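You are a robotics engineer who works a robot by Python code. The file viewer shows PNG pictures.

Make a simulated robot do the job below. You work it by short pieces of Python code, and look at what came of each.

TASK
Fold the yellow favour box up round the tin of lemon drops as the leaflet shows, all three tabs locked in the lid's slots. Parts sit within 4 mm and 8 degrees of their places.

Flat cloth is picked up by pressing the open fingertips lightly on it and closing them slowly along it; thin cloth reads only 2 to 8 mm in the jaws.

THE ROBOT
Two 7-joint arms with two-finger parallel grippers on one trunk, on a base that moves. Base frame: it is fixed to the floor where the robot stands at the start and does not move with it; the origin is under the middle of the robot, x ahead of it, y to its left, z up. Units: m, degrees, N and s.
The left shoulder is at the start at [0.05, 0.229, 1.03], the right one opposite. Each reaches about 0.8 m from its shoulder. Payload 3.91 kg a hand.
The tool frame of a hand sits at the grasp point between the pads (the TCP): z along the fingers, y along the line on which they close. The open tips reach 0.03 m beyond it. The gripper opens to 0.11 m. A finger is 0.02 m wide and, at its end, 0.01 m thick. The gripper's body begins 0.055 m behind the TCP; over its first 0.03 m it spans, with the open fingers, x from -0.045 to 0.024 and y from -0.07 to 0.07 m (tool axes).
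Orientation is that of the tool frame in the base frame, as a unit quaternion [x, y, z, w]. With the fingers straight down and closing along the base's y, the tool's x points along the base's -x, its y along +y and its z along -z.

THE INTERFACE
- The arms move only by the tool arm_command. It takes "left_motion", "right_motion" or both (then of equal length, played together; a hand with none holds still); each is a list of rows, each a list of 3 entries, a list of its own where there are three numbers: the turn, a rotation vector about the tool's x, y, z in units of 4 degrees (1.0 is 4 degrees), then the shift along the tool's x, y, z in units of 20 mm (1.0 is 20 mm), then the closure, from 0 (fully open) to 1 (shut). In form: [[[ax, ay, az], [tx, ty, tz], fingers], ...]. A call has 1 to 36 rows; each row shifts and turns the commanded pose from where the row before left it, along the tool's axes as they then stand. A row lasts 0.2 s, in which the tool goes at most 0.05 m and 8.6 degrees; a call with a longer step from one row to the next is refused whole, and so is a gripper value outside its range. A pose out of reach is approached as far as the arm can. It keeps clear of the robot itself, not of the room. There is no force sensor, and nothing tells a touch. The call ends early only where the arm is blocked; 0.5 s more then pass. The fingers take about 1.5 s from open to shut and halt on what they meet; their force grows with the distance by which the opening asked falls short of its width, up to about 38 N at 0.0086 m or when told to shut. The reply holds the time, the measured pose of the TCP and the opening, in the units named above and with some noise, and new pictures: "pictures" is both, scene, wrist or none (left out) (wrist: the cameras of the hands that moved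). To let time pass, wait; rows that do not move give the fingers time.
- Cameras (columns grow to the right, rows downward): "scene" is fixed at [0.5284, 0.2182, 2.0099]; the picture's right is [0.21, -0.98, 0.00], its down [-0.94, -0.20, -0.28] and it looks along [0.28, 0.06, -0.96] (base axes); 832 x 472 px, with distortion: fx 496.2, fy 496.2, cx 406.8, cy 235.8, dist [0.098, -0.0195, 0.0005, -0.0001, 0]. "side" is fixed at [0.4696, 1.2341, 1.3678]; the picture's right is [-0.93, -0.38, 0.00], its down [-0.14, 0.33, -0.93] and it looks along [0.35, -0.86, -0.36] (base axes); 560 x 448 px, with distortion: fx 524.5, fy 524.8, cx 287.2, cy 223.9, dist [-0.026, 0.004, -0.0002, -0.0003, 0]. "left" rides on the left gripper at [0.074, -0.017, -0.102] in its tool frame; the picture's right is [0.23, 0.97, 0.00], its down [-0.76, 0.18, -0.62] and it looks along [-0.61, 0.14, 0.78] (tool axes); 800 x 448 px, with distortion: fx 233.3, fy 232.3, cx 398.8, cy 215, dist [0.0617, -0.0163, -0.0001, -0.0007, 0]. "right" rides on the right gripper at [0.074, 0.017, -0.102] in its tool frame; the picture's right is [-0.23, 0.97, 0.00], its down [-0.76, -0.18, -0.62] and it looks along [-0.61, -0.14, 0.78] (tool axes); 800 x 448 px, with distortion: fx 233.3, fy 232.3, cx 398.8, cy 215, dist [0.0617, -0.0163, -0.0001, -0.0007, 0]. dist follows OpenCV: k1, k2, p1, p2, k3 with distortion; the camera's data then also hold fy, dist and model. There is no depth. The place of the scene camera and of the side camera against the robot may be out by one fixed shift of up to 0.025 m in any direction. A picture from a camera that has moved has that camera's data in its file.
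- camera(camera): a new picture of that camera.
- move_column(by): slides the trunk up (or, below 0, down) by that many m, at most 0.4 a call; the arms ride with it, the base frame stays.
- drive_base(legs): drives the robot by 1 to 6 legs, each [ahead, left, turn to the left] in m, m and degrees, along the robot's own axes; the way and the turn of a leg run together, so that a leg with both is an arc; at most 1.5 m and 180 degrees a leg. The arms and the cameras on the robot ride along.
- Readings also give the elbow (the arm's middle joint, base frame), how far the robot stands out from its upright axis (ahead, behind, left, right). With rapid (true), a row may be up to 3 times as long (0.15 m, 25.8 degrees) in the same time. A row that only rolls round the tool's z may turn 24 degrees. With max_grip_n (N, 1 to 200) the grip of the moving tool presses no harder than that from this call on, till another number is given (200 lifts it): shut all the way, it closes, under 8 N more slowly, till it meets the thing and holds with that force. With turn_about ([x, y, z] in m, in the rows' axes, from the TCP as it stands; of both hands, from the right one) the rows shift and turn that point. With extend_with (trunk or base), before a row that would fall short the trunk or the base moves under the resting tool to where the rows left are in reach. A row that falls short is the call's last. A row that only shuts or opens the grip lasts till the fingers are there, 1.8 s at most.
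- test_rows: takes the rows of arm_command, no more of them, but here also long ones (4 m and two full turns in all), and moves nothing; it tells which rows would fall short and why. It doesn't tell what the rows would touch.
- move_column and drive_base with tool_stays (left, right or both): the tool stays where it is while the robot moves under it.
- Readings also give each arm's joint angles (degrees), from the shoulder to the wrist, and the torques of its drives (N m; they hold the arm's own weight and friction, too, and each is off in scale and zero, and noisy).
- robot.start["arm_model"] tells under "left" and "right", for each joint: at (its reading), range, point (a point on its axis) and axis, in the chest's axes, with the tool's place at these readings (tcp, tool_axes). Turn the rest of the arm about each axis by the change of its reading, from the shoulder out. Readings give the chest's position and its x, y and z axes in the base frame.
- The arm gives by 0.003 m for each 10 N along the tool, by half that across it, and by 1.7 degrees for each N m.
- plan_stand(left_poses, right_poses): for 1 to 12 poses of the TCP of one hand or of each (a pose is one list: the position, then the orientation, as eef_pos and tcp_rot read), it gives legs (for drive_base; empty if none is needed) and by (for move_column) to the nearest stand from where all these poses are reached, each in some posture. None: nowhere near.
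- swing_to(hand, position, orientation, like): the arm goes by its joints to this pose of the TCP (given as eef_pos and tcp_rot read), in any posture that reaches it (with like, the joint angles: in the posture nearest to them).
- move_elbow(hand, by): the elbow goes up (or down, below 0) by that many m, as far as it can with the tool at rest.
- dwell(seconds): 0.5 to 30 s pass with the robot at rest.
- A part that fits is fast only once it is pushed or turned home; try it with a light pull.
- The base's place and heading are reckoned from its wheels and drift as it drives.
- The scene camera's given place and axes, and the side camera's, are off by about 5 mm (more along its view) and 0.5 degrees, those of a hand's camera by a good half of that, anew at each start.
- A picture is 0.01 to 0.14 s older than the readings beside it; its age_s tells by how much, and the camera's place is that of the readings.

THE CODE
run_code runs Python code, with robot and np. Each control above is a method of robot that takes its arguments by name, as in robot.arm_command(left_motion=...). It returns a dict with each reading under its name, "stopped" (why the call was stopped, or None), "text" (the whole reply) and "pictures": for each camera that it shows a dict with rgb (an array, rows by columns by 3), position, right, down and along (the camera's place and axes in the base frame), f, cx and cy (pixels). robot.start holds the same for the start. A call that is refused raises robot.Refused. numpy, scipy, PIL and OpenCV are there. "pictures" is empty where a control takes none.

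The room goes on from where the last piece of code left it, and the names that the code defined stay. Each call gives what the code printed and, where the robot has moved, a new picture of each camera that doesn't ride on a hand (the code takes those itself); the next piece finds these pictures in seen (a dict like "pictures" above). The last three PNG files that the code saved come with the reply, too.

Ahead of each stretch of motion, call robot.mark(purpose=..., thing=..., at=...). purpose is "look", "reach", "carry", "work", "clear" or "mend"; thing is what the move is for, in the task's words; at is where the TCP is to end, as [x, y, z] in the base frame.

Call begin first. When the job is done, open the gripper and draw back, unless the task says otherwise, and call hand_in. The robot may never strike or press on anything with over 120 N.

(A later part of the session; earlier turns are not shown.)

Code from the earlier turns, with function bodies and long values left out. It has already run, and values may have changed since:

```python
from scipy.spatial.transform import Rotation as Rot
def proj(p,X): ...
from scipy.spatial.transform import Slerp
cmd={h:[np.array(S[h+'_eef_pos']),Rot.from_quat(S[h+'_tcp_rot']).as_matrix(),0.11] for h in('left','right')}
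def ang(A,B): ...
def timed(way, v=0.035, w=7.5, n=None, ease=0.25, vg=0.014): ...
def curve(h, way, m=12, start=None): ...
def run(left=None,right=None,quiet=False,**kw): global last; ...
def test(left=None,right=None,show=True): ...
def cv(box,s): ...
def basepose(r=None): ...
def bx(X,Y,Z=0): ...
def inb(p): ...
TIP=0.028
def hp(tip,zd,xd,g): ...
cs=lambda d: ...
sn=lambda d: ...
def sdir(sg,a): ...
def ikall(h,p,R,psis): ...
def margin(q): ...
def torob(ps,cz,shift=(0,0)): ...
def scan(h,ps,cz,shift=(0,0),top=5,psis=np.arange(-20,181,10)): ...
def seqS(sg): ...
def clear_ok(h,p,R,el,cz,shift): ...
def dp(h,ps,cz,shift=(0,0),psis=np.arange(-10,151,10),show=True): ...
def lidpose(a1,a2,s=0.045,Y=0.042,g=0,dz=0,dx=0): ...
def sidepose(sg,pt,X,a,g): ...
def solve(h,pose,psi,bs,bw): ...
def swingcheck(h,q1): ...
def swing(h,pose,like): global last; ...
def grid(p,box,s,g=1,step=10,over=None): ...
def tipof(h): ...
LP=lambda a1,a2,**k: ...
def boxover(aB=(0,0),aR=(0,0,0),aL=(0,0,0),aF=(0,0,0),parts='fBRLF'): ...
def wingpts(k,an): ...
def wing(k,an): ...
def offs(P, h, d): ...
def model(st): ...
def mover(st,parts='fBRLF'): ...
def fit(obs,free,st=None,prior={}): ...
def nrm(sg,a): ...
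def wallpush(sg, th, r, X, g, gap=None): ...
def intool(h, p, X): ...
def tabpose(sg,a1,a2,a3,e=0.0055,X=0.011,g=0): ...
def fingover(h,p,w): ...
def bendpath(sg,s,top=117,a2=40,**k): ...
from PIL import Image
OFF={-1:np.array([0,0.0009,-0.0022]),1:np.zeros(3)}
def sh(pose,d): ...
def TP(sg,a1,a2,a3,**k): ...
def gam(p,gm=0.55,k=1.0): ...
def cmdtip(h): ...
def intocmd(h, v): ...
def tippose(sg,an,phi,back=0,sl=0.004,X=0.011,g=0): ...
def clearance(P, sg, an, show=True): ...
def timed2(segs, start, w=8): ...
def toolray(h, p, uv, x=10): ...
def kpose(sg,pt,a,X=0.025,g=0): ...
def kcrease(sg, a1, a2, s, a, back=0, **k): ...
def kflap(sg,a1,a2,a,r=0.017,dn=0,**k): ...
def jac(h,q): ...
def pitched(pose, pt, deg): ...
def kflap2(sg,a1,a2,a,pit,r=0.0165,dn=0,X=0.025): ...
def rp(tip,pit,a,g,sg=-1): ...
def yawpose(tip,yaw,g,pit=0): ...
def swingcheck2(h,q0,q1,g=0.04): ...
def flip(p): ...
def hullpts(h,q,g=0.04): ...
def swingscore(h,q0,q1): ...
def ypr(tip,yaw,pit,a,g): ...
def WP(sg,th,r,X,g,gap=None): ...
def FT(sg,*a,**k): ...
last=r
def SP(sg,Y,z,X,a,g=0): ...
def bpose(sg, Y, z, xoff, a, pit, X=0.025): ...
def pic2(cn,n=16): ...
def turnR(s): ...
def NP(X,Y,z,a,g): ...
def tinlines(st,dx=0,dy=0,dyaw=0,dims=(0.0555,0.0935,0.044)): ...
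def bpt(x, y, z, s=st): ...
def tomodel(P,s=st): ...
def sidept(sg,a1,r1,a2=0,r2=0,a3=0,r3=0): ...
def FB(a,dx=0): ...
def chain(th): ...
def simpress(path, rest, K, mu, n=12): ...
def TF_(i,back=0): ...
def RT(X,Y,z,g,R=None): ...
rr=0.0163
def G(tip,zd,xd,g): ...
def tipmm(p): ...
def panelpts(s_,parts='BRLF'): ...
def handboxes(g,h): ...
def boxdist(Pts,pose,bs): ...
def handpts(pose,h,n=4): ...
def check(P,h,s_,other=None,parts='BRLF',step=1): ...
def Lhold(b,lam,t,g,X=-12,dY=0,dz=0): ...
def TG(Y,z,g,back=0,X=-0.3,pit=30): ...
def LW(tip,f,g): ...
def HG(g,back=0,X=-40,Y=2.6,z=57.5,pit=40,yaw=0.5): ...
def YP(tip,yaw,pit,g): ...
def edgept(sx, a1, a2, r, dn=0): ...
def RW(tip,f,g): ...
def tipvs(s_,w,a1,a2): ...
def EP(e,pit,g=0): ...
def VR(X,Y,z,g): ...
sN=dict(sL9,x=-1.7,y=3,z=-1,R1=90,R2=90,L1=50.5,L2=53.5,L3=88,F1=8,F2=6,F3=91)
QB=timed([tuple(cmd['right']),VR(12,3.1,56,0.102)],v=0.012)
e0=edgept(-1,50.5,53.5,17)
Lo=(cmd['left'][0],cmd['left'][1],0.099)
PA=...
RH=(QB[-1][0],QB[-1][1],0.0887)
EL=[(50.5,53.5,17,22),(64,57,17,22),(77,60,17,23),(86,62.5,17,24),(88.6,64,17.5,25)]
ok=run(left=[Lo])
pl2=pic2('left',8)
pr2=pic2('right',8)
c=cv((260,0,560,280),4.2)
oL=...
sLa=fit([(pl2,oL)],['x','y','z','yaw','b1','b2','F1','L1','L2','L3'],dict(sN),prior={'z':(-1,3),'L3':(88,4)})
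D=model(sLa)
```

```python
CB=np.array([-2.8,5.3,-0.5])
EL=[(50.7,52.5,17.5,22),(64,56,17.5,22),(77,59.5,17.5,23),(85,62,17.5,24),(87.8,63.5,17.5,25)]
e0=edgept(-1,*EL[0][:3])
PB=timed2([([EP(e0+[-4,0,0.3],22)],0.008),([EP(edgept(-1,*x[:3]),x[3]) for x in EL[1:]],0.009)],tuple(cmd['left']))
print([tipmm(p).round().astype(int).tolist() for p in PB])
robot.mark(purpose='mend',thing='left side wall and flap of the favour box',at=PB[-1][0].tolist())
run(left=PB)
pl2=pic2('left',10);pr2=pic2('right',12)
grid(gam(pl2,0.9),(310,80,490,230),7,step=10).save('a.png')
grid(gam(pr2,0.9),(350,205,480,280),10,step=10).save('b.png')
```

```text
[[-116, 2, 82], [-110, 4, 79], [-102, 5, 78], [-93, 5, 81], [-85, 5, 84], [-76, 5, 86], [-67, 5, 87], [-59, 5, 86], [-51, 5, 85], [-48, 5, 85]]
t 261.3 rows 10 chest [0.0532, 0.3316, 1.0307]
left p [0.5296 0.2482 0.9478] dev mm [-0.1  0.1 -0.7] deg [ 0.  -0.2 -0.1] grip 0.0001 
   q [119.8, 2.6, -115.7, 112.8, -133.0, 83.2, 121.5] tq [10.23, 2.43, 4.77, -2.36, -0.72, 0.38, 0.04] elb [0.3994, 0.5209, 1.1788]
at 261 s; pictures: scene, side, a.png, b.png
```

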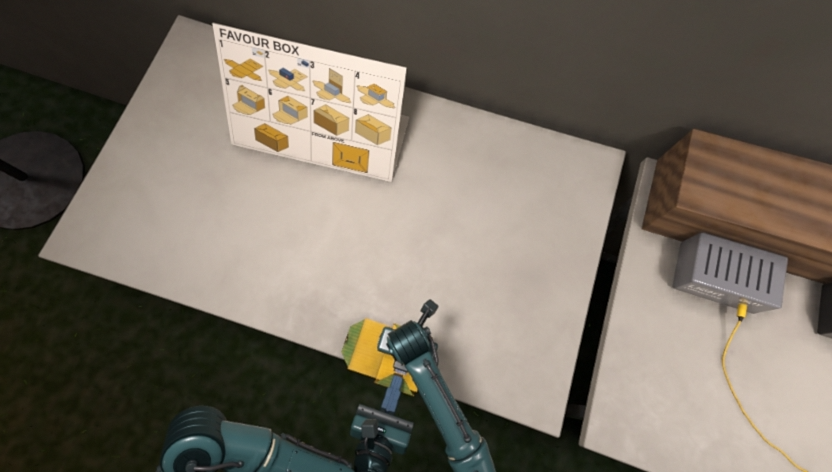

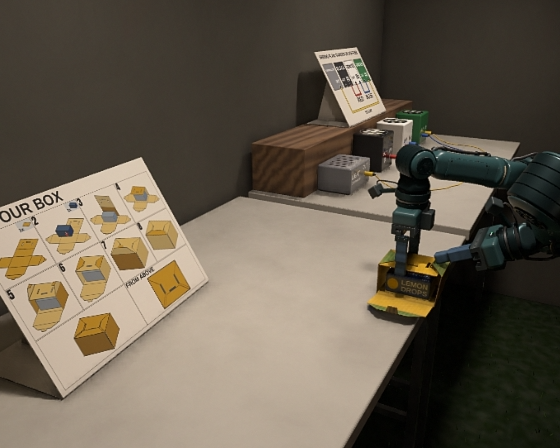

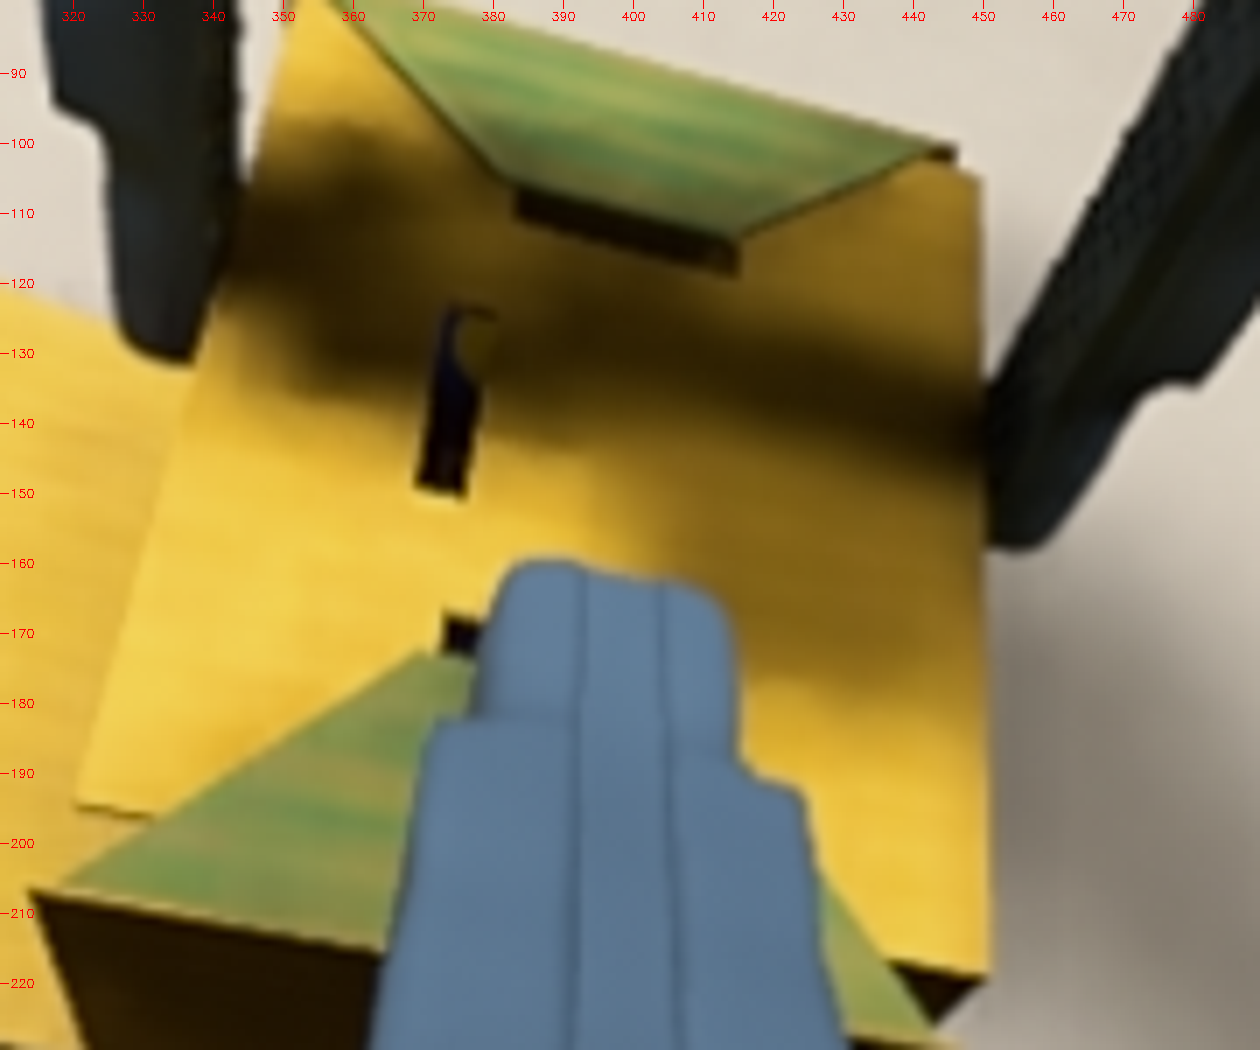

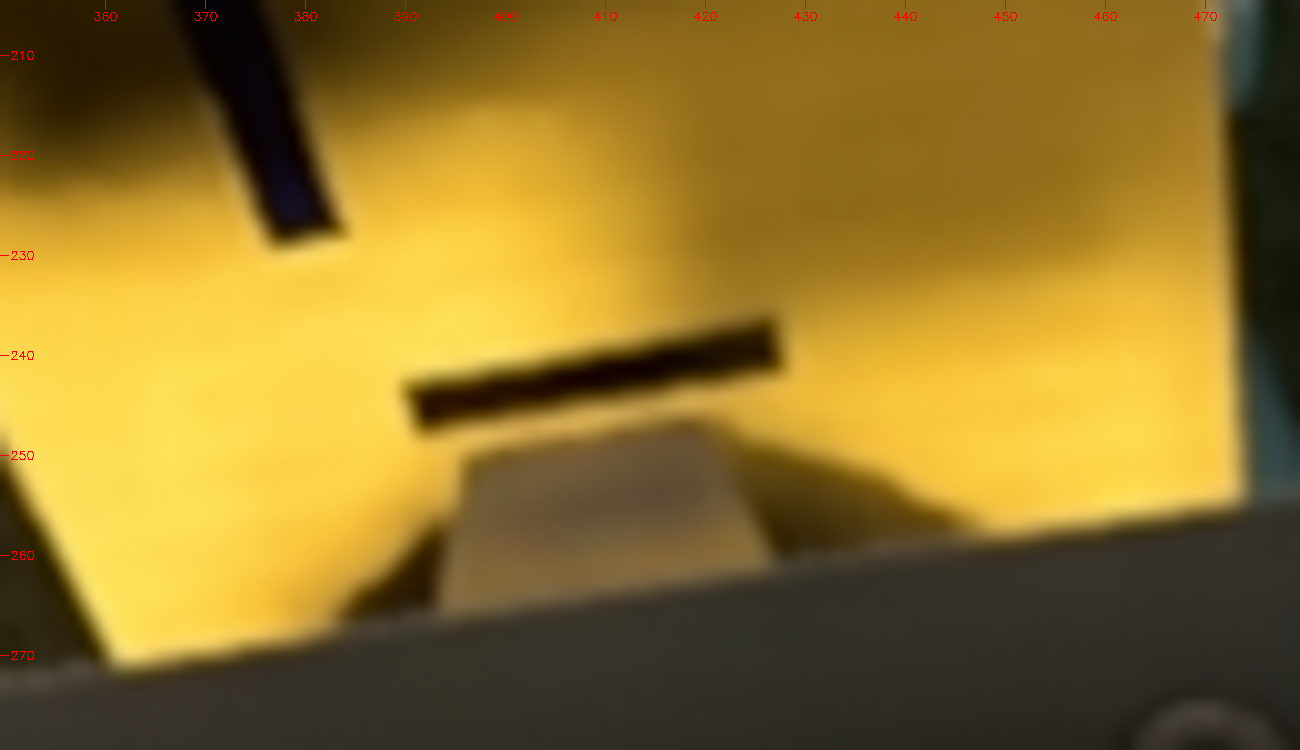

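```python
c=cv((310,80,490,230),7);c2=cv((350,205,480,280),10)
oL={'Bel':c(75,803),'Btl':c(993,977),'Btr':c(980,178),'Rw-':c(958,148),'Si1l':c(445,610),'Si1r':c(513,215),'Si0r':c(737,279),'Sf1r':c(443,305),'Sf0r':c(496,315),'Sf1l':c(414,488),'Sf0l':c(466,499),'Lw+':c(27,888),'Lr+':c(57,887),'Lf+':c(419,648),'Lr-':c(945,1040)}
sLb=fit([(pl2,oL)],['x','y','z','yaw','b1','b2','L1','L2'],dict(sLa,L1=84,L2=66,L3=87),prior={'z':(0,3),'b1':(88.6,.4),'b2':(90.5,.6)})
D=model(sLb);print({kk:(proj(pl2,[D[kk]])[0]-oL[kk]).round(1).tolist() for kk in oL})
T={kk:intool('left',pl2,(D[kk+'+']+D[kk+'-'])/2) for kk in('Lw','Lf','Lh')}
for kk in T: print(kk,T[kk].round(1),intocmd('left',T[kk]).round(1))
d=(T['Lf']-T['Lw'])/27.5;n=np.array([d[2],0,-d[0]]);n*=np.sign(n[0]);e=np.array([-9.9,0,29.7])-T['Lw'];print('r',e@d,'gap',e@n,'edge',intocmd('left',[-9.9,0,29.7]))
oR={'Si1l':c2(402,386),'So1l':c2(420,436),'Si0l':c2(778,315),'So0l':c2(786,372),'Sf1l':c2(275,250),'Sf0l':c2(348,234),'Lt+':c2(463,458),'Lt-':c2(703,415)}
sRb=fit([(pr2,oR)],['x','y','z','b1','L1','L2','L3'],dict(sLb),prior={'x':(-2,2),'y':(5,2),'z':(0,1),'b1':(88.6,.5),'L1':(sLb['L1'],.4),'L2':(sLb['L2'],1.5),'L3':(87,4)})
for a1,a2 in[(sRb['L1'],sRb['L2']),(86,66),(88,64),(88,68),(88,72),(89,68),(89,72)]: print(round(a1,1),round(a2,1),*tipvs(sRb,'L',a1,a2))
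```

```text
rms 0.41 x=-3.4±0.5 y=5.5±0.2 z=1.0±0.5 yaw=90.6±0.2 b1=88.5±0.2 b2=90.4±0.4 L1=84.3±0.4 L2=71.5±5.0
{'Bel': [-0.5, 0.1], 'Btl': [-0.0, -0.1], 'Btr': [0.0, -0.5], 'Rw-': [0.2, -0.3], 'Si1l': [0.2, 0.2], 'Si1r': [-0.5, 0.8], 'Si0r': [0.3, 0.2], 'Sf1r': [0.4, -0.9], 'Sf0r': [0.4, -0.5], 'Sf1l': [-0.4, 0.2], 'Sf0l': [0.3, 0.5], 'Lw+': [0.5, -0.3], 'Lr+': [0.5, 0.6], 'Lf+': [-0.7, -0.1], 'Lr-': [-0.6, -0.0]}
Lw [-25.8  -1.2  15.6] [-70.5   6.   66.5]
Lf [-5.1 -1.3 33.7] [-45.3   6.3  77.7]
Lh [-83.2  -1.3  49.4] [-64.1   6.2   0.2]
r 21.237028496674785 gap -0.14897782590105155 edge [-50.9935   4.9635  74.9811]
rms 0.38 x=-0.8±0.8 y=6.8±0.3 z=-1.1±0.8 b1=88.5±0.3 L1=84.5±0.3 L2=72.5±1.1 L3=85.8±3.8
84.5 72.5 [-5.   1.9  1.1] [-10.2   1.8  11.3]
86 66 [-3.4  1.9  3.9] [-9.5  1.8 13.6]
88 64 [-1.1  1.9  4. ] [-7.2  1.8 13.7]
88 68 [-0.9  1.9  1.9] [-6.4  1.8 12. ]
88 72 [-0.9  1.9 -0.3] [-5.7  1.9 10.2]
89 68 [0.2 1.9 1.4] [-5.   1.9 11.6]
89 72 [ 0.2  1.9 -0.8] [-4.3  1.9  9.8]
at 261 s; pictures: none, as the robot has not moved
```

```python
CB=np.array([-3.4,5.5,0.0])
print(tipmm(EP(edgept(-1,84.4,72.5,21.2),25)),cmdtip('left'))
PC=timed2([([EP(edgept(-1,87,70,21.2),25),EP(edgept(-1,89.2,69.5,21.2),25),EP(edgept(-1,89.4,73.5,21.2),25.5)],0.002)],tuple(cmd['left']))
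print([tipmm(p).round(1).tolist() for p in PC])
robot.mark(purpose='mend',thing='left tab into its slot',at=PC[-1][0].tolist())
run(left=PC)
pl2=pic2('left',10);pr2=pic2('right',12)
grid(gam(pl2,0.9),(310,80,490,230),7,step=10).save('a.png')
grid(gam(pr2,0.9),(350,205,480,280),10,step=10).save('b.png')
```

```text
[-48.6899   5.1838  84.8425] [-48.3504   4.982   84.672 ]
[[-47.9, 5.0, 84.8], [-46.7, 5.1, 85.0], [-44.8, 5.2, 85.0], [-42.9, 5.2, 84.6], [-42.1, 5.2, 83.5], [-42.0, 5.2, 83.1]]
t 262.9 rows 6 chest [0.0532, 0.3316, 1.0307]
left p [0.5363 0.2471 0.9474] dev mm [ 0.1 -0.6  0.3] deg [-0.1 -0.1 -0.1] grip 0.0001 
   q [119.4, 3.0, -115.7, 111.7, -133.0, 82.2, 120.6] tq [11.21, 2.8, 5.1, -2.44, -0.68, 0.42, 0.03] elb [0.3982, 0.5258, 1.1727]
at 263 s; pictures: scene, side, a.png, b.png
```

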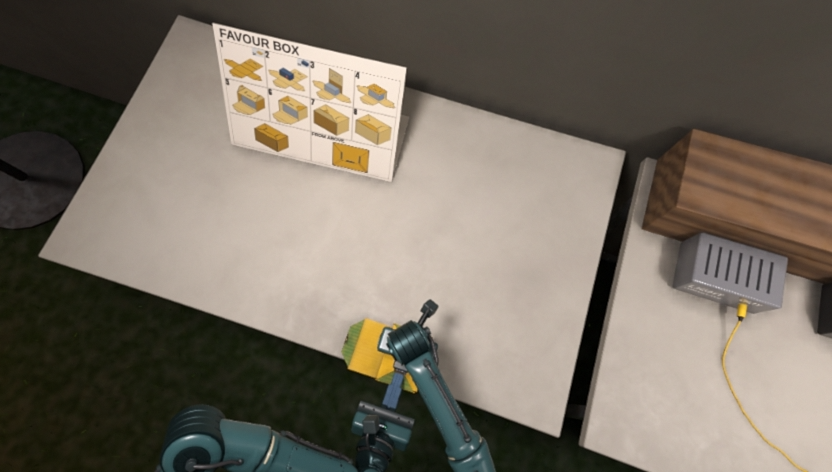

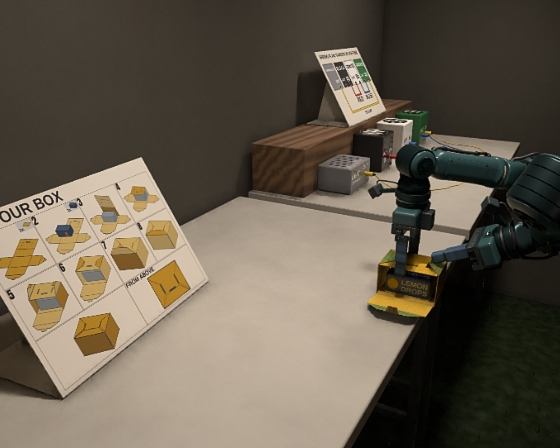

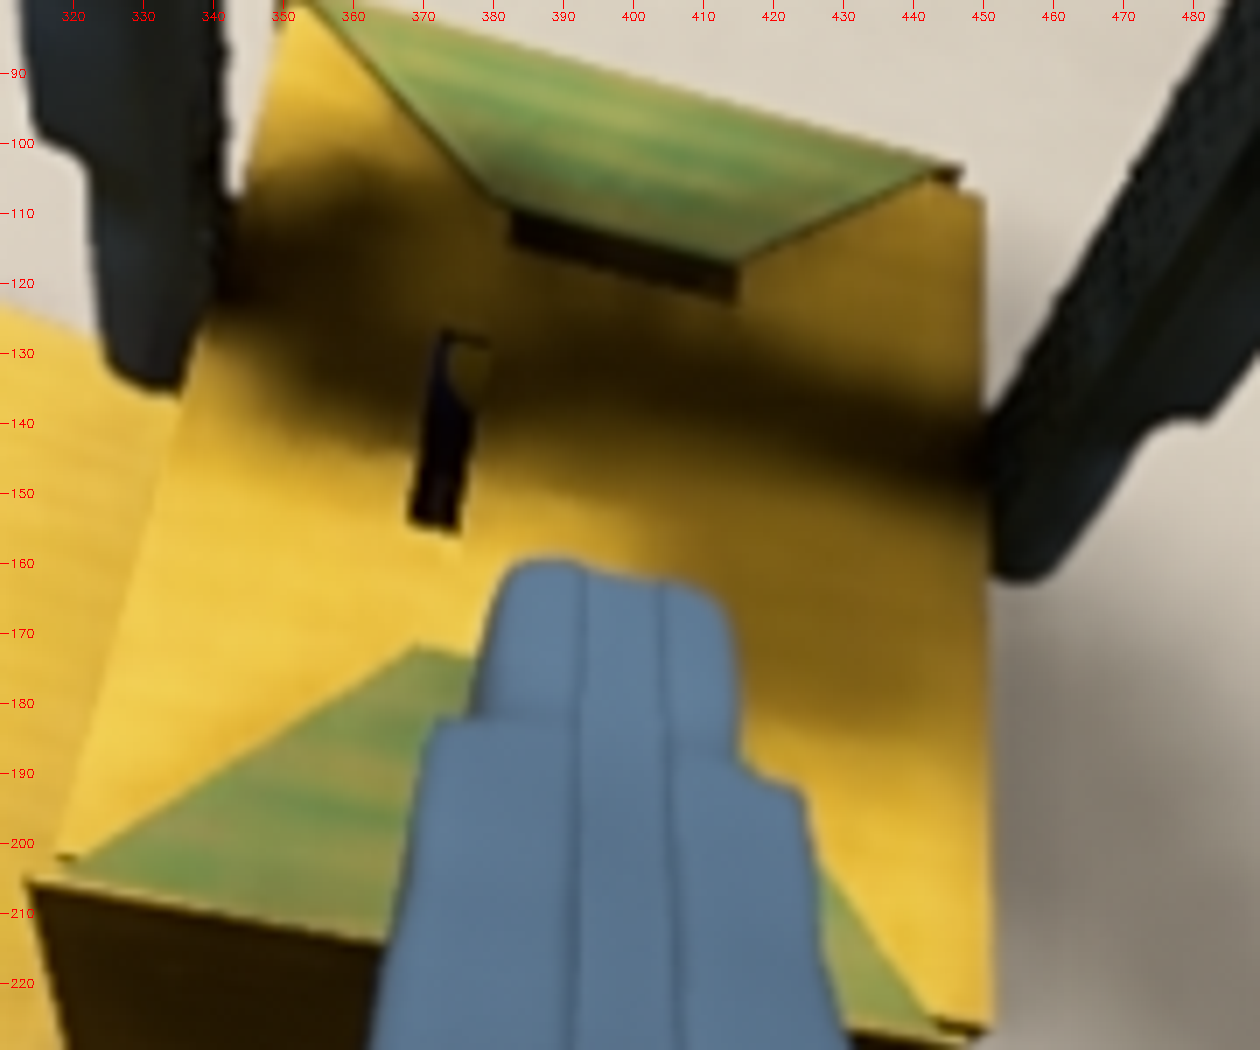

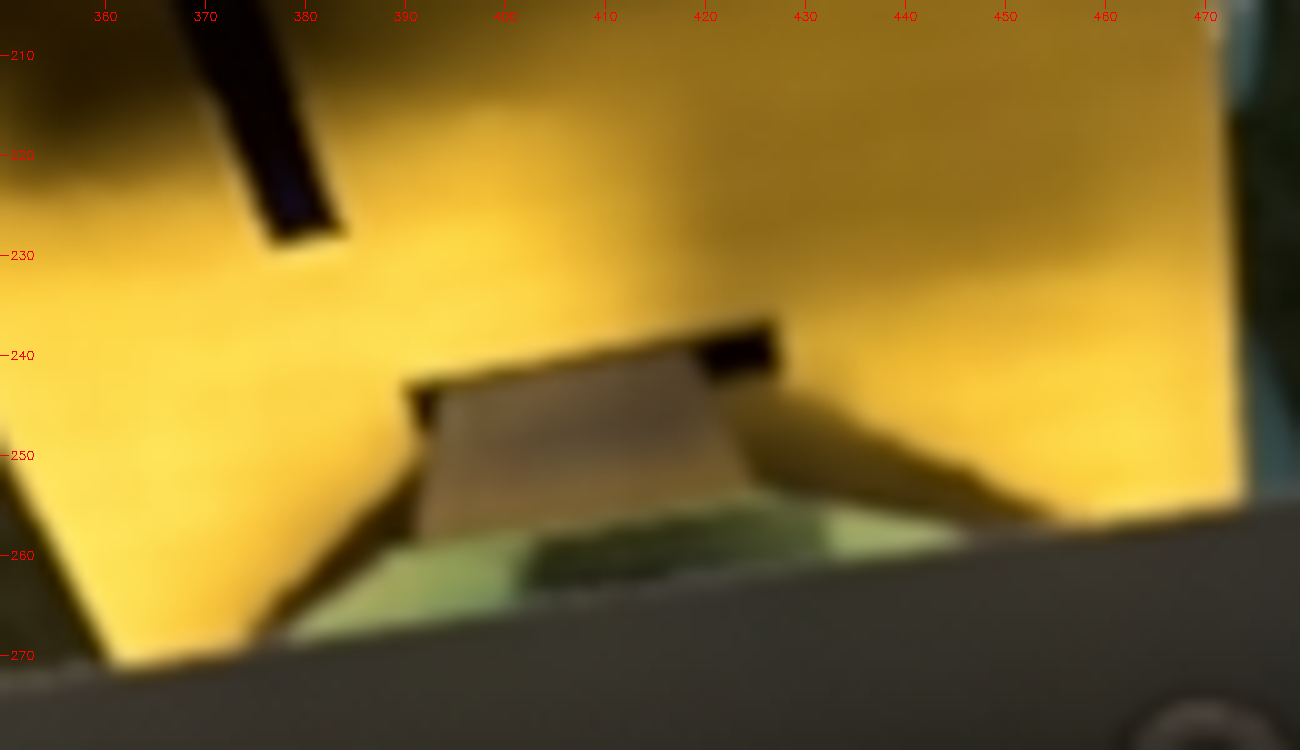

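```python
c=cv((310,80,490,230),7);c2=cv((350,205,480,280),10)
oL={'Bel':c(55,855),'Btl':c(995,1032),'Btr':c(984,198),'Rw-':c(963,167),'Si1r':c(509,241),'Si0r':c(736,306),'Sf1r':c(439,329),'Sf0r':c(491,340),'Sf1l':c(407,523),'Sf0l':c(459,534),'Lw+':c(22,877),'Lr+':c(53,877),'Lf+':c(415,643),'Lr-':c(945,1030)}
sLc=fit([(pl2,oL)],['x','y','z','yaw','b1','b2','L1','L2'],dict(sLb,L1=89,L2=72),prior={'z':(1,2),'b1':(88.5,.4),'b2':(90.5,.6)})
oR={'Si1l':c2(402,386),'So1l':c2(420,436),'Si0l':c2(778,315),'So0l':c2(786,372),'Sf1l':c2(275,250),'Sf0l':c2(348,234),'Lb+':c2(414,543),'Lb-':c2(758,488),'Lf+':c2(385,551),'Lf-':c2(785,488),'Lt+':c2(441,390),'Lt-':c2(692,345)}
sRc=fit([(pr2,oR)],['x','y','z','b1','L1','L2','L3'],dict(sLc),prior={'x':(-1.5,2),'y':(6,2),'z':(-0.5,1),'b1':(88.5,.5),'L1':(sLc['L1'],.3),'L3':(87,4)})
D=model(sRc);print({kk:(proj(pr2,[D[kk]])[0]-oR[kk]).round(1).tolist() for kk in oR})
for a1,a2 in[(sRc['L1'],sRc['L2']),(sRc['L1'],76),(sRc['L1'],90)]: print(round(a1,1),round(a2,1),*tipvs(sRc,'L',a1,a2))
pr3=pic2('right',30);grid(gam(pr3,0.8),(383,230,437,265),22,step=5).save('b.png')
```

```text
rms 0.34 x=-4.3±0.5 y=4.5±0.2 z=0.9±0.4 yaw=90.6±0.2 b1=88.3±0.2 b2=90.3±0.4 L1=89.9±0.4 L2=71.7±3.4
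rms 0.29 x=-1.1±0.7 y=6.8±0.2 z=-1.3±0.7 b1=88.6±0.2 L1=89.9±0.3 L2=70.3±1.1 L3=87.1±3.2
{'Si1l': [-0.3, -0.3], 'So1l': [-0.1, 0.2], 'Si0l': [0.2, 0.0], 'So0l': [0.6, 0.0], 'Sf1l': [-0.7, 0.1], 'Sf0l': [0.4, 0.2], 'Lb+': [-0.1, 0.1], 'Lb-': [-0.1, 0.4], 'Lf+': [-0.2, -0.2], 'Lf-': [0.4, -0.1], 'Lt+': [0.4, -0.3], 'Lt-': [-0.2, 0.2]}
89.9 70.3 [ 1.1  1.9 -0.5] [-3.4  1.9 10.1]
89.9 76 [ 0.8  1.9 -3.5] [-2.6  1.9  7.5]
89.9 90 [ -1.2   1.9 -10.6] [-1.8  1.9  0.9]
at 263 s; pictures: b.png
```

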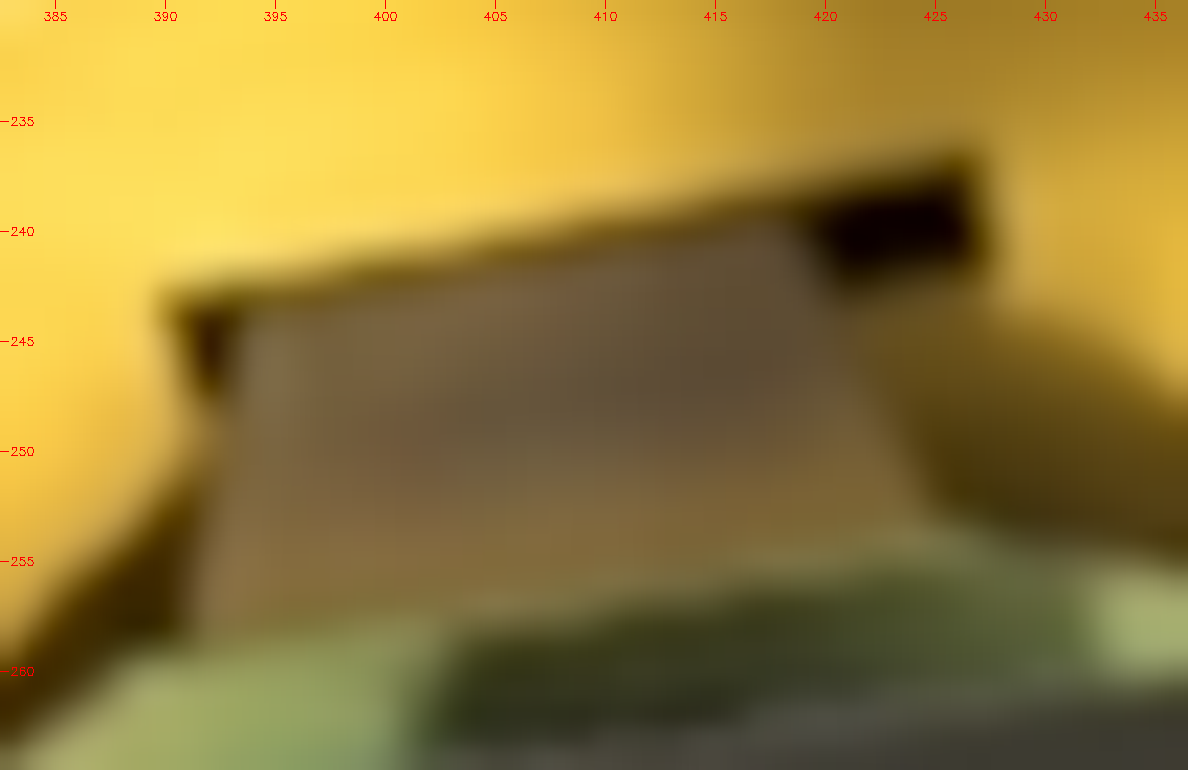

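```python
PD=timed2([([EP(edgept(-1,89.0,77,21.2),26),EP(edgept(-1,89.1,83,21.2),26.5)],0.002)],tuple(cmd['left']))
robot.mark(purpose='mend',thing='left tab into its slot',at=PD[-1][0].tolist())
run(left=PD)
pr2=pic2('right',12)
grid(gam(pr2,0.9),(350,205,480,280),10,step=10).save('b.png')
```

```text
t 263.9 rows 4 chest [0.0532, 0.3317, 1.0307]
left p [0.5379 0.248  0.9444] dev mm [0.9 0.4 0.2] deg [-0.1 -0.2 -0.1] grip 0.0001 
   q [119.0, 3.2, -115.7, 111.3, -132.4, 81.5, 119.8] tq [10.06, 2.38, 4.91, -2.34, -0.75, 0.42, 0.08] elb [0.4029, 0.5237, 1.1719]
at 264 s; pictures: scene, side, b.png
```

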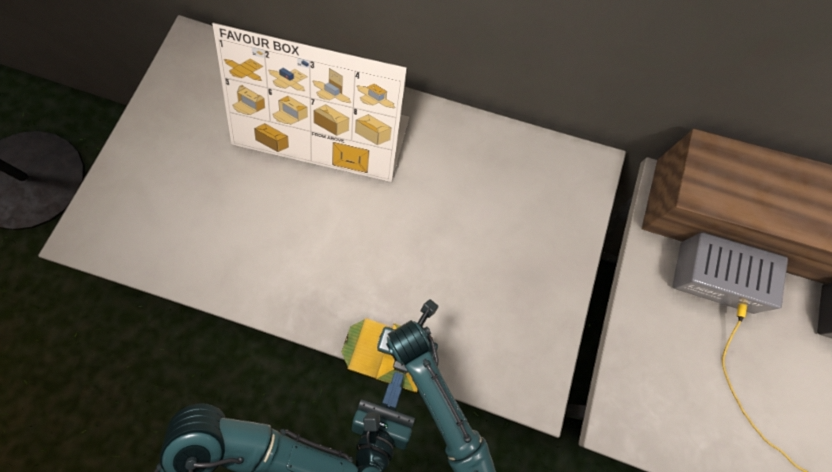

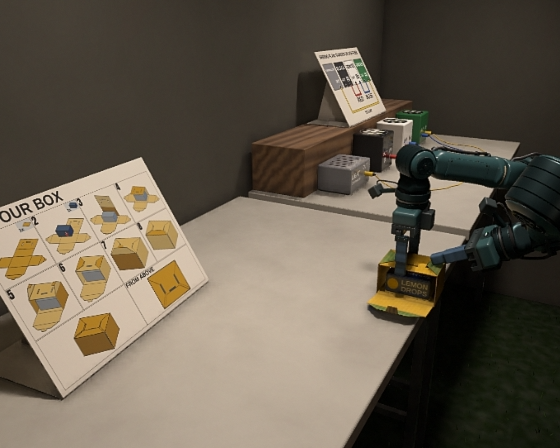

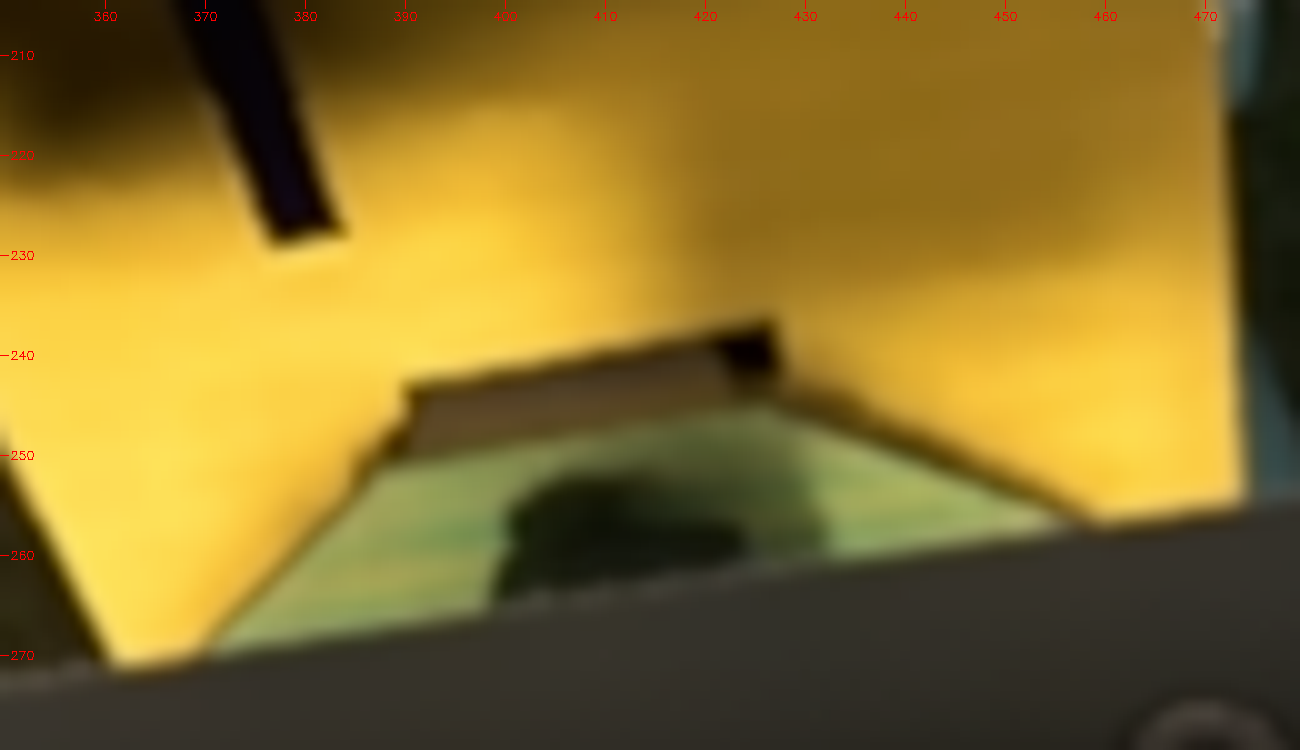

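```python
PD=timed([tuple(cmd['left']),EP(edgept(-1,89.6,90.5,21.4),27)],v=0.002)
robot.mark(purpose='mend',thing='left tab into its slot',at=PD[-1][0].tolist())
run(left=PD)
pa=pic2('right',10);pal=pic2('left',6)
PE=timed([tuple(cmd['left']),EP(edgept(-1,89.6,90,20.5,dn=4),26)],v=0.003)
robot.mark(purpose='clear',thing='left flap of the favour box',at=PE[-1][0].tolist())
run(left=PE)
pr2=pic2('right',10);pl2=pic2('left',6)
Image.fromarray(np.vstack([np.array(grid(gam(p_,0.9),(350,222,480,275),10,step=10)) for p_ in(pa,pr2)])).save('b.png')
Image.fromarray(np.hstack([np.array(grid(gam(p_,0.9),(310,100,470,240),4.5,step=10)) for p_ in(pal,pl2)])).save('a.png')
```

```text
t 265.1 rows 4 chest [0.0531, 0.3318, 1.0308]
left p [0.5374 0.2478 0.9422] dev mm [-0.9  0.3  0.7] deg [-0.3 -0.5 -0. ] grip 0.0001 
   q [118.7, 3.3, -115.7, 111.0, -132.6, 81.2, 119.7] tq [8.6, 2.24, 3.99, -1.95, -0.14, 0.03, 0.03] elb [0.3979, 0.5248, 1.1724]
t 266.0 rows 3 chest [0.0532, 0.3316, 1.0307]
left p [0.5372 0.2484 0.9442] dev mm [ 0.2  0.8 -1.1] deg [-0.   0.  -0.1] grip 0.0001 
   q [118.9, 3.2, -115.6, 111.3, -132.7, 81.7, 119.8] tq [11.38, 3.2, 5.75, -2.79, -0.68, 0.36, 0.0] elb [0.3979, 0.5231, 1.1745]
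at 266 s; pictures: scene, side, b.png, a.png
```

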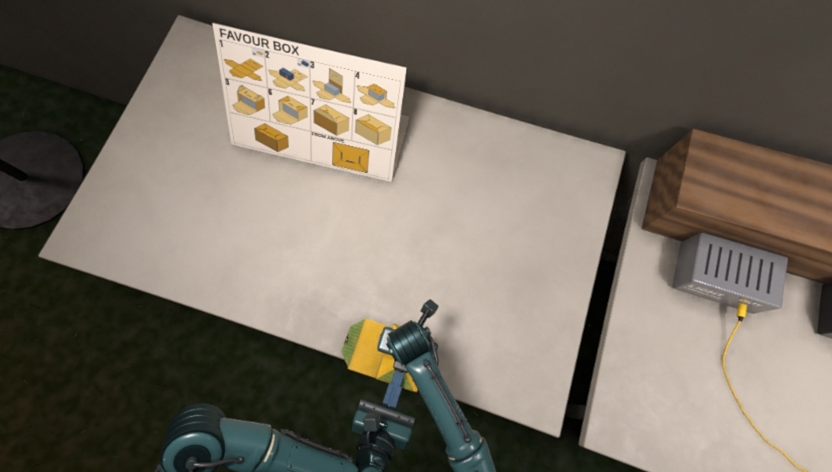

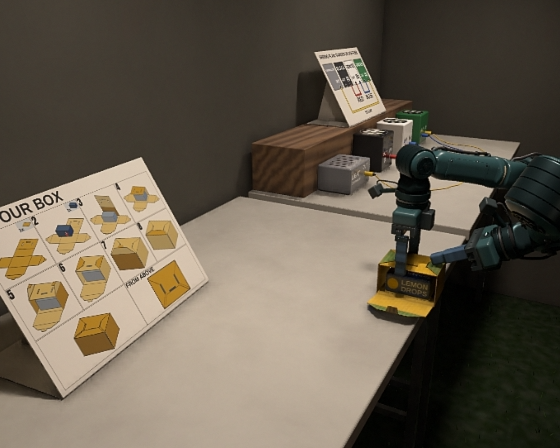

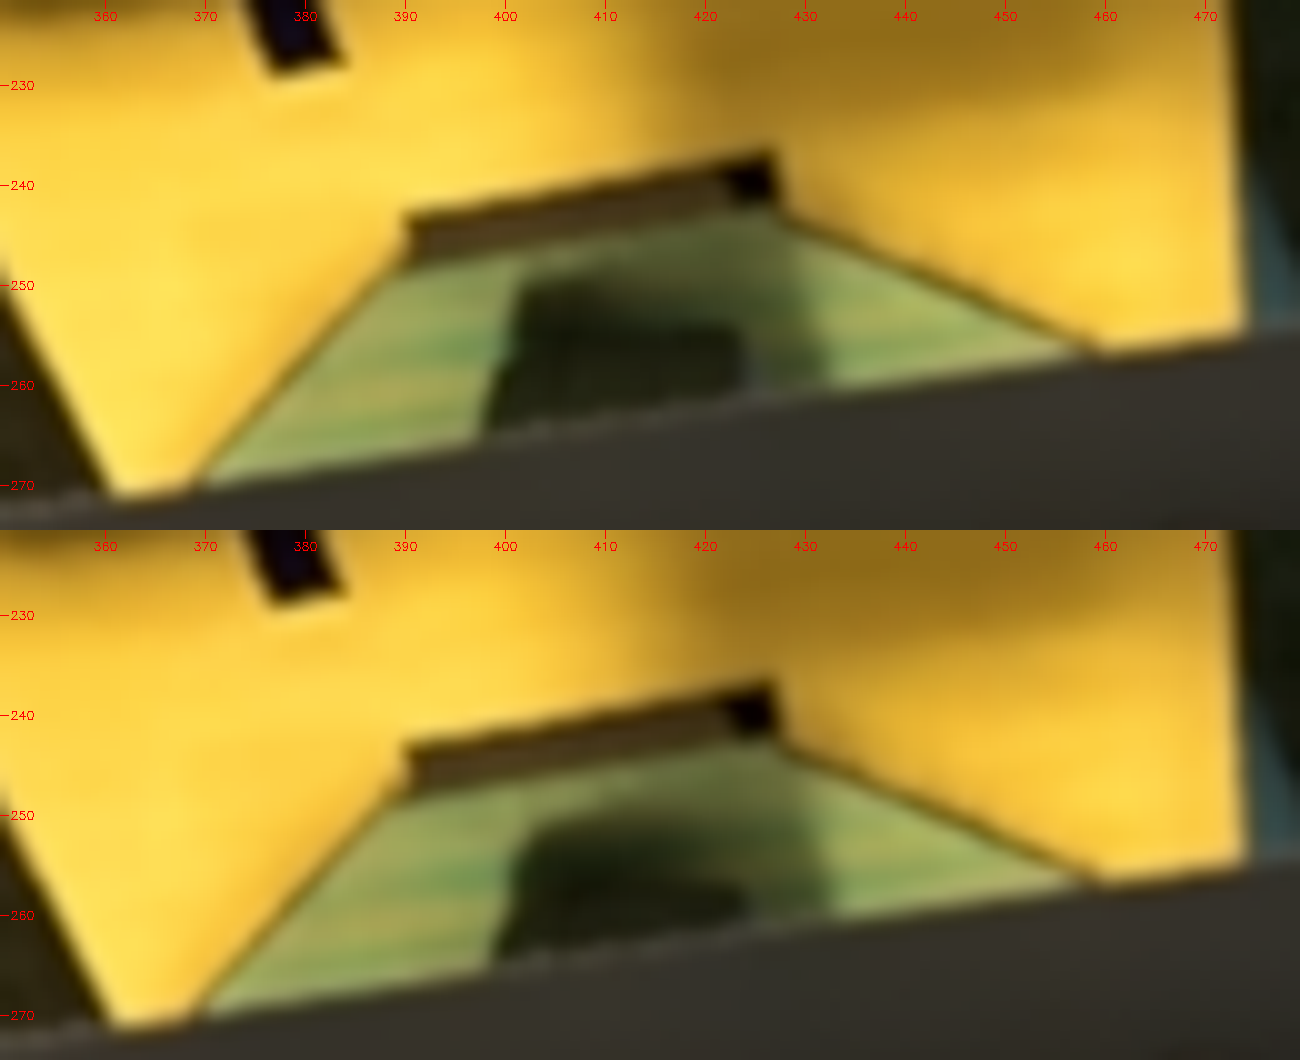

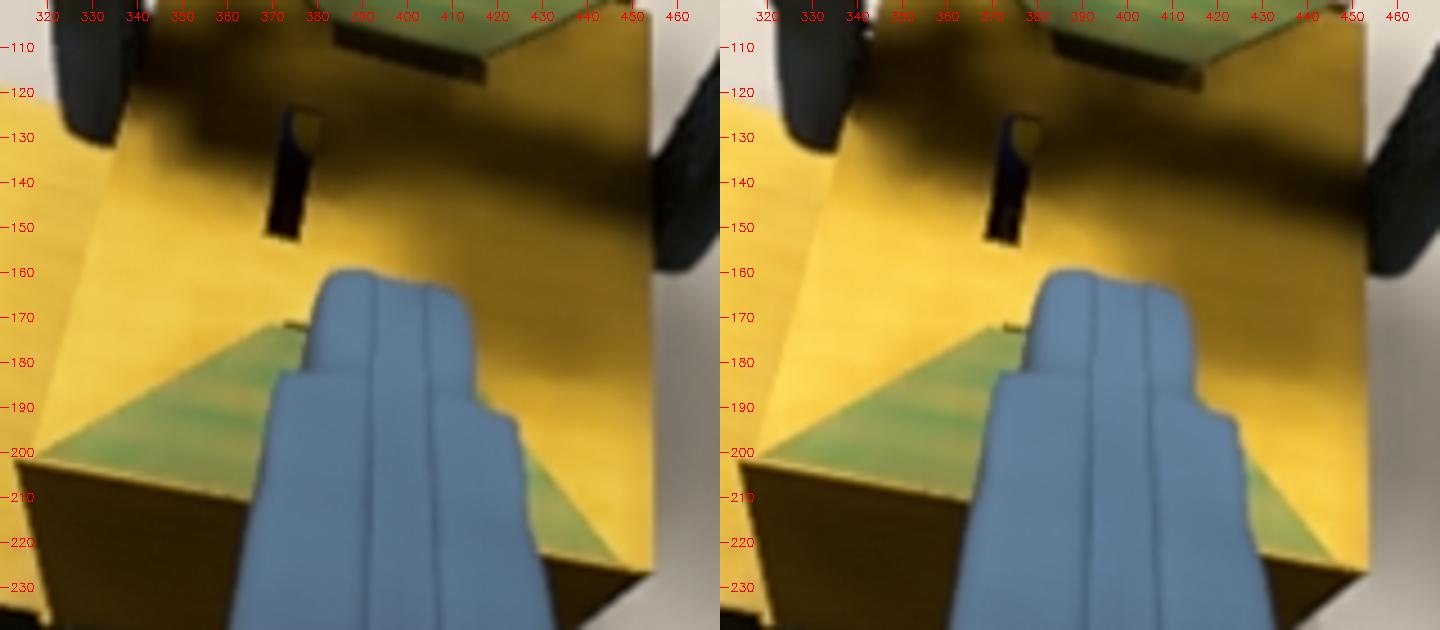

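```python
OFF[1]=np.array([-0.0033,0.0054,-0.0007])
sN=dict(sN,x=-3,y=5.4,z=-0.7,yaw=90.5,b1=88.5,b2=90.5,R1=90,R2=90,L1=90,L2=90,F1=8,F2=6,F3=91)
Ro=(cmd['right'][0],cmd['right'][1],0.100)
QA=timed(curve('right',[VR(12,3.1,72,0.100),VR(10,-2,84,0.099),VR(2,-28,88,0.05),VR(-6,-52,86,0.0),VR(-8,-57,80,0)],start=Ro),v=0.013,vg=0.0135)
QB=timed(curve('right',[VR(-8,-56,60,0),VR(-8,-52.5,55,0)],start=QA[-1]),v=0.011)
print([(tipmm(p).round().astype(int).tolist(),round(p[2]*1000)) for p in QA+QB])
L0=tuple(cmd['left']);L1_=SP(1,164,24,18,322);sl=Slerp([0,1],Rot.from_matrix([L0[1],L1_[1]]));print(ang(L0[1],L1_[1]))
PA=timed(curve('left',[LW((-44,16,92),0.05,0),LW((-36,80,90),0.35,0),LW((-10,150,62),0.75,0),LW((11,171,34),0.97,0),L1_]),v=0.024,w=7)
print([tipmm(p).round().astype(int).tolist() for p in PA])
check(PA,'left',sN,other=QA);check(QA+QB,'right',sN)
w1=[kcrease(1,7.8,6,0.004,336,back=0.004,X=0.018),kcrease(1,8.8,8,0.0056,334,X=0.017),kcrease(1,20,13,0.009,328,X=0.015),kflap(1,35,17,326,r=0.0168,X=0.013)]
w2=[kflap2(1,50,18,330,0,r=rr,X=0.011),kflap2(1,66,20,335,1,r=rr,X=0.010),kflap2(1,80,22,341,2,r=rr,X=0.010),kflap2(1,87.5,31,346,3,r=rr,X=0.010)]
w3=[kflap2(1,88.5,44,350,4,r=rr,X=0.010),kflap2(1,88.5,55,354,4,r=rr,X=0.010)]
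w4=[bpose(1,24,76,3,358,4,X=0.007),bpose(1,23.5,64,3,364,5,X=0.007)]
check(w1+w2+w3+w4,'left',sN,other=[QB[-1]],parts='BRL')
r=test(left=PA+w1+w2+w3+w4,right=QA+QB)
```

```text
[([12, 3, 59], 100), ([12, 3, 66], 100), ([11, 2, 78], 100), ([9, -4, 85], 93), ([7, -10, 86], 80), ([5, -18, 87], 67), ([3, -26, 88], 54), ([1, -33, 88], 41), ([-2, -39, 88], 28), ([-4, -46, 87], 14), ([-6, -51, 86], 2), ([-7, -56, 82], 0), ([-8, -57, 80], 0), ([-8, -57, 78], 0), ([-8, -57, 72], 0), ([-8, -56, 62], 0), ([-8, -54, 57], 0), ([-8, -53, 55], 0)]
57.81329331962415
[[-42, 8, 85], [-44, 19, 92], [-43, 41, 92], [-39, 64, 91], [-34, 87, 89], [-29, 108, 84], [-21, 128, 76], [-13, 146, 65], [-3, 160, 54], [8, 170, 39], [13, 170, 27], [15, 169, 23]]
left 10/72/t78/o45 17/75/t85/o46 16/72/t84/o40 18/65/t82/o35 33/58/t79/o46 50/49/t73/o74 40/39/t65/o79 26/39/t54/o83 24/25/t42/o94 19/12/t26/o110 13/9/t13/o120 11/10/t9/o122
right 5/76/t61 6/83/t68 13/95/t80 19/102/t87 21/103/t89 22/105/t90 23/105/t90 23/105/t90 23/105/t90 23/104/t89 22/103/t88 18/99/t84 17/97/t82 15/95/t80 9/89/t74 5/79/t64 3/74/t59 1/72/t57
left 93/42/t3/o95 88/42/t5/o92 79/43/t20/o84 63/26/t27/o68 47/16/t29/o58 28/13/t31/o54 15/13/t35/o49 11/13/t37/o34 9/13/t39/o27 7/13/t39/o23 8/13/t41/o15 0/12/t37/o15
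left hand would fall short: row 9, 10, 11, 12, 13, 14, 15, 16 (row 9: joint 3, 5 at its end (1 is at the shoulder); short by 0.013 m and 4.0 degrees; another posture of the arm reaches the last pose; with extend_with the robot looks for a place from which the rows are in reach)
at 266 s; pictures: scene, side
```

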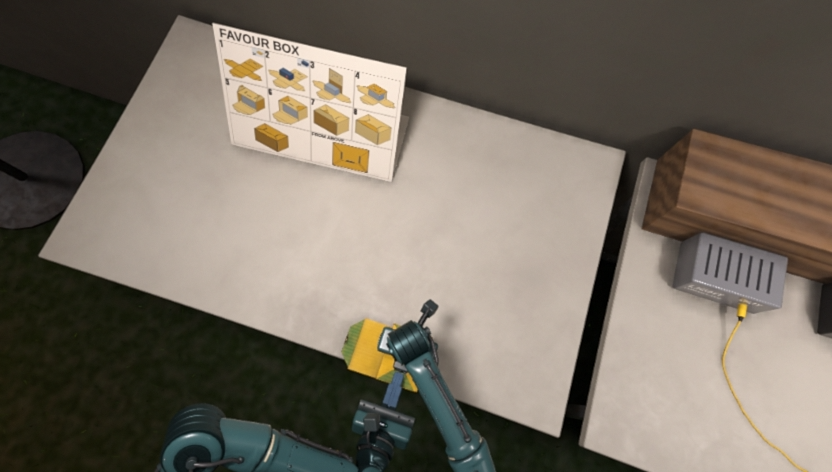

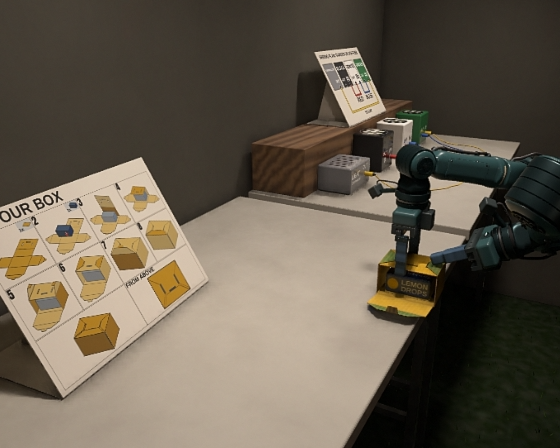

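```python
base=[SP(1,164,24,18,322)]+w1+w2+w3+w4
for pit in(10,15,20,25,30):
    Ps=[pitched(p,inb(p[0]+TIP*p[1][:,2]),pit) for p in base]
    r=test(left=[LW((-36,80,90),0.2,0)]+Ps,show=False);print(pit,r['text'][:200])
    dp('left',[p[:2] for p in Ps] if False else Ps,1.03)
```

```text
10 left hand would fall short: row 2, 3, 4 (row 2: joint 3, 5 at its end (1 is at the shoulder); short by 0.023 m and 7.0 degrees; another posture of the arm reaches the last pose; with extend_with the r
    m 23 (0, 0) psi [110, 110, 130] [97, 35, -121, 119, -3, -81, -116] [103, 23, -114, 118, 13, -87, -133] [116, 4, -124, 108, 31, -81, -149]
    m 7 (0, 1) psi [20, 20, 20] [18, 12, -28, 119, 157, 61, -16] [30, 2, -38, 118, 153, 76, -29] [35, -6, -44, 108, 149, 81, -54]
15 left hand would fall short: row 2, 3 (row 2: joint 3, 5 at its end (1 is at the shoulder); short by 0.009 m and 3.0 degrees; another posture of the arm reaches the last pose; with extend_with the robo
    m 20 (0, 0) psi [10, 20, 30] [17, 4, -22, 120, -19, -65, 151] [33, 1, -37, 117, -23, -83, 148] [43, -2, -49, 107, -21, -90, 131]
20 every row is in reach
    m 20 (0, 0) psi [10, 20, 30] [20, 3, -22, 120, -15, -72, 149] [36, 0, -36, 116, -19, -89, 147] [46, -3, -47, 106, -16, -94, 130]
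25 every row is in reach
    m 17 (0, 0) psi [110, 120, 140] [104, 37, -118, 119, 20, -72, -125] [117, 21, -118, 115, 38, -74, -134] [127, 2, -128, 104, 54, -63, -155]
    m 8 (0, 1) psi [130, 120, 120] [119, 26, -137, 119, -156, 65, 72] [117, 21, -118, 115, -142, 74, 46] [114, 10, -114, 104, -134, 75, 14]
30 every row is in reach
    m 14 (0, 0) psi [110, 120, 150] [106, 37, -117, 118, 29, -69, -129] [118, 22, -117, 113, 46, -71, -139] [134, -3, -133, 102, 66, -52, -157]
    m 14 (0, 1) psi [120, 120, 120] [114, 32, -127, 118, -150, 65, 59] [118, 22, -117, 113, -134, 71, 41] [115, 10, -113, 102, -127, 73, 10]
at 266 s; pictures: scene, side
```

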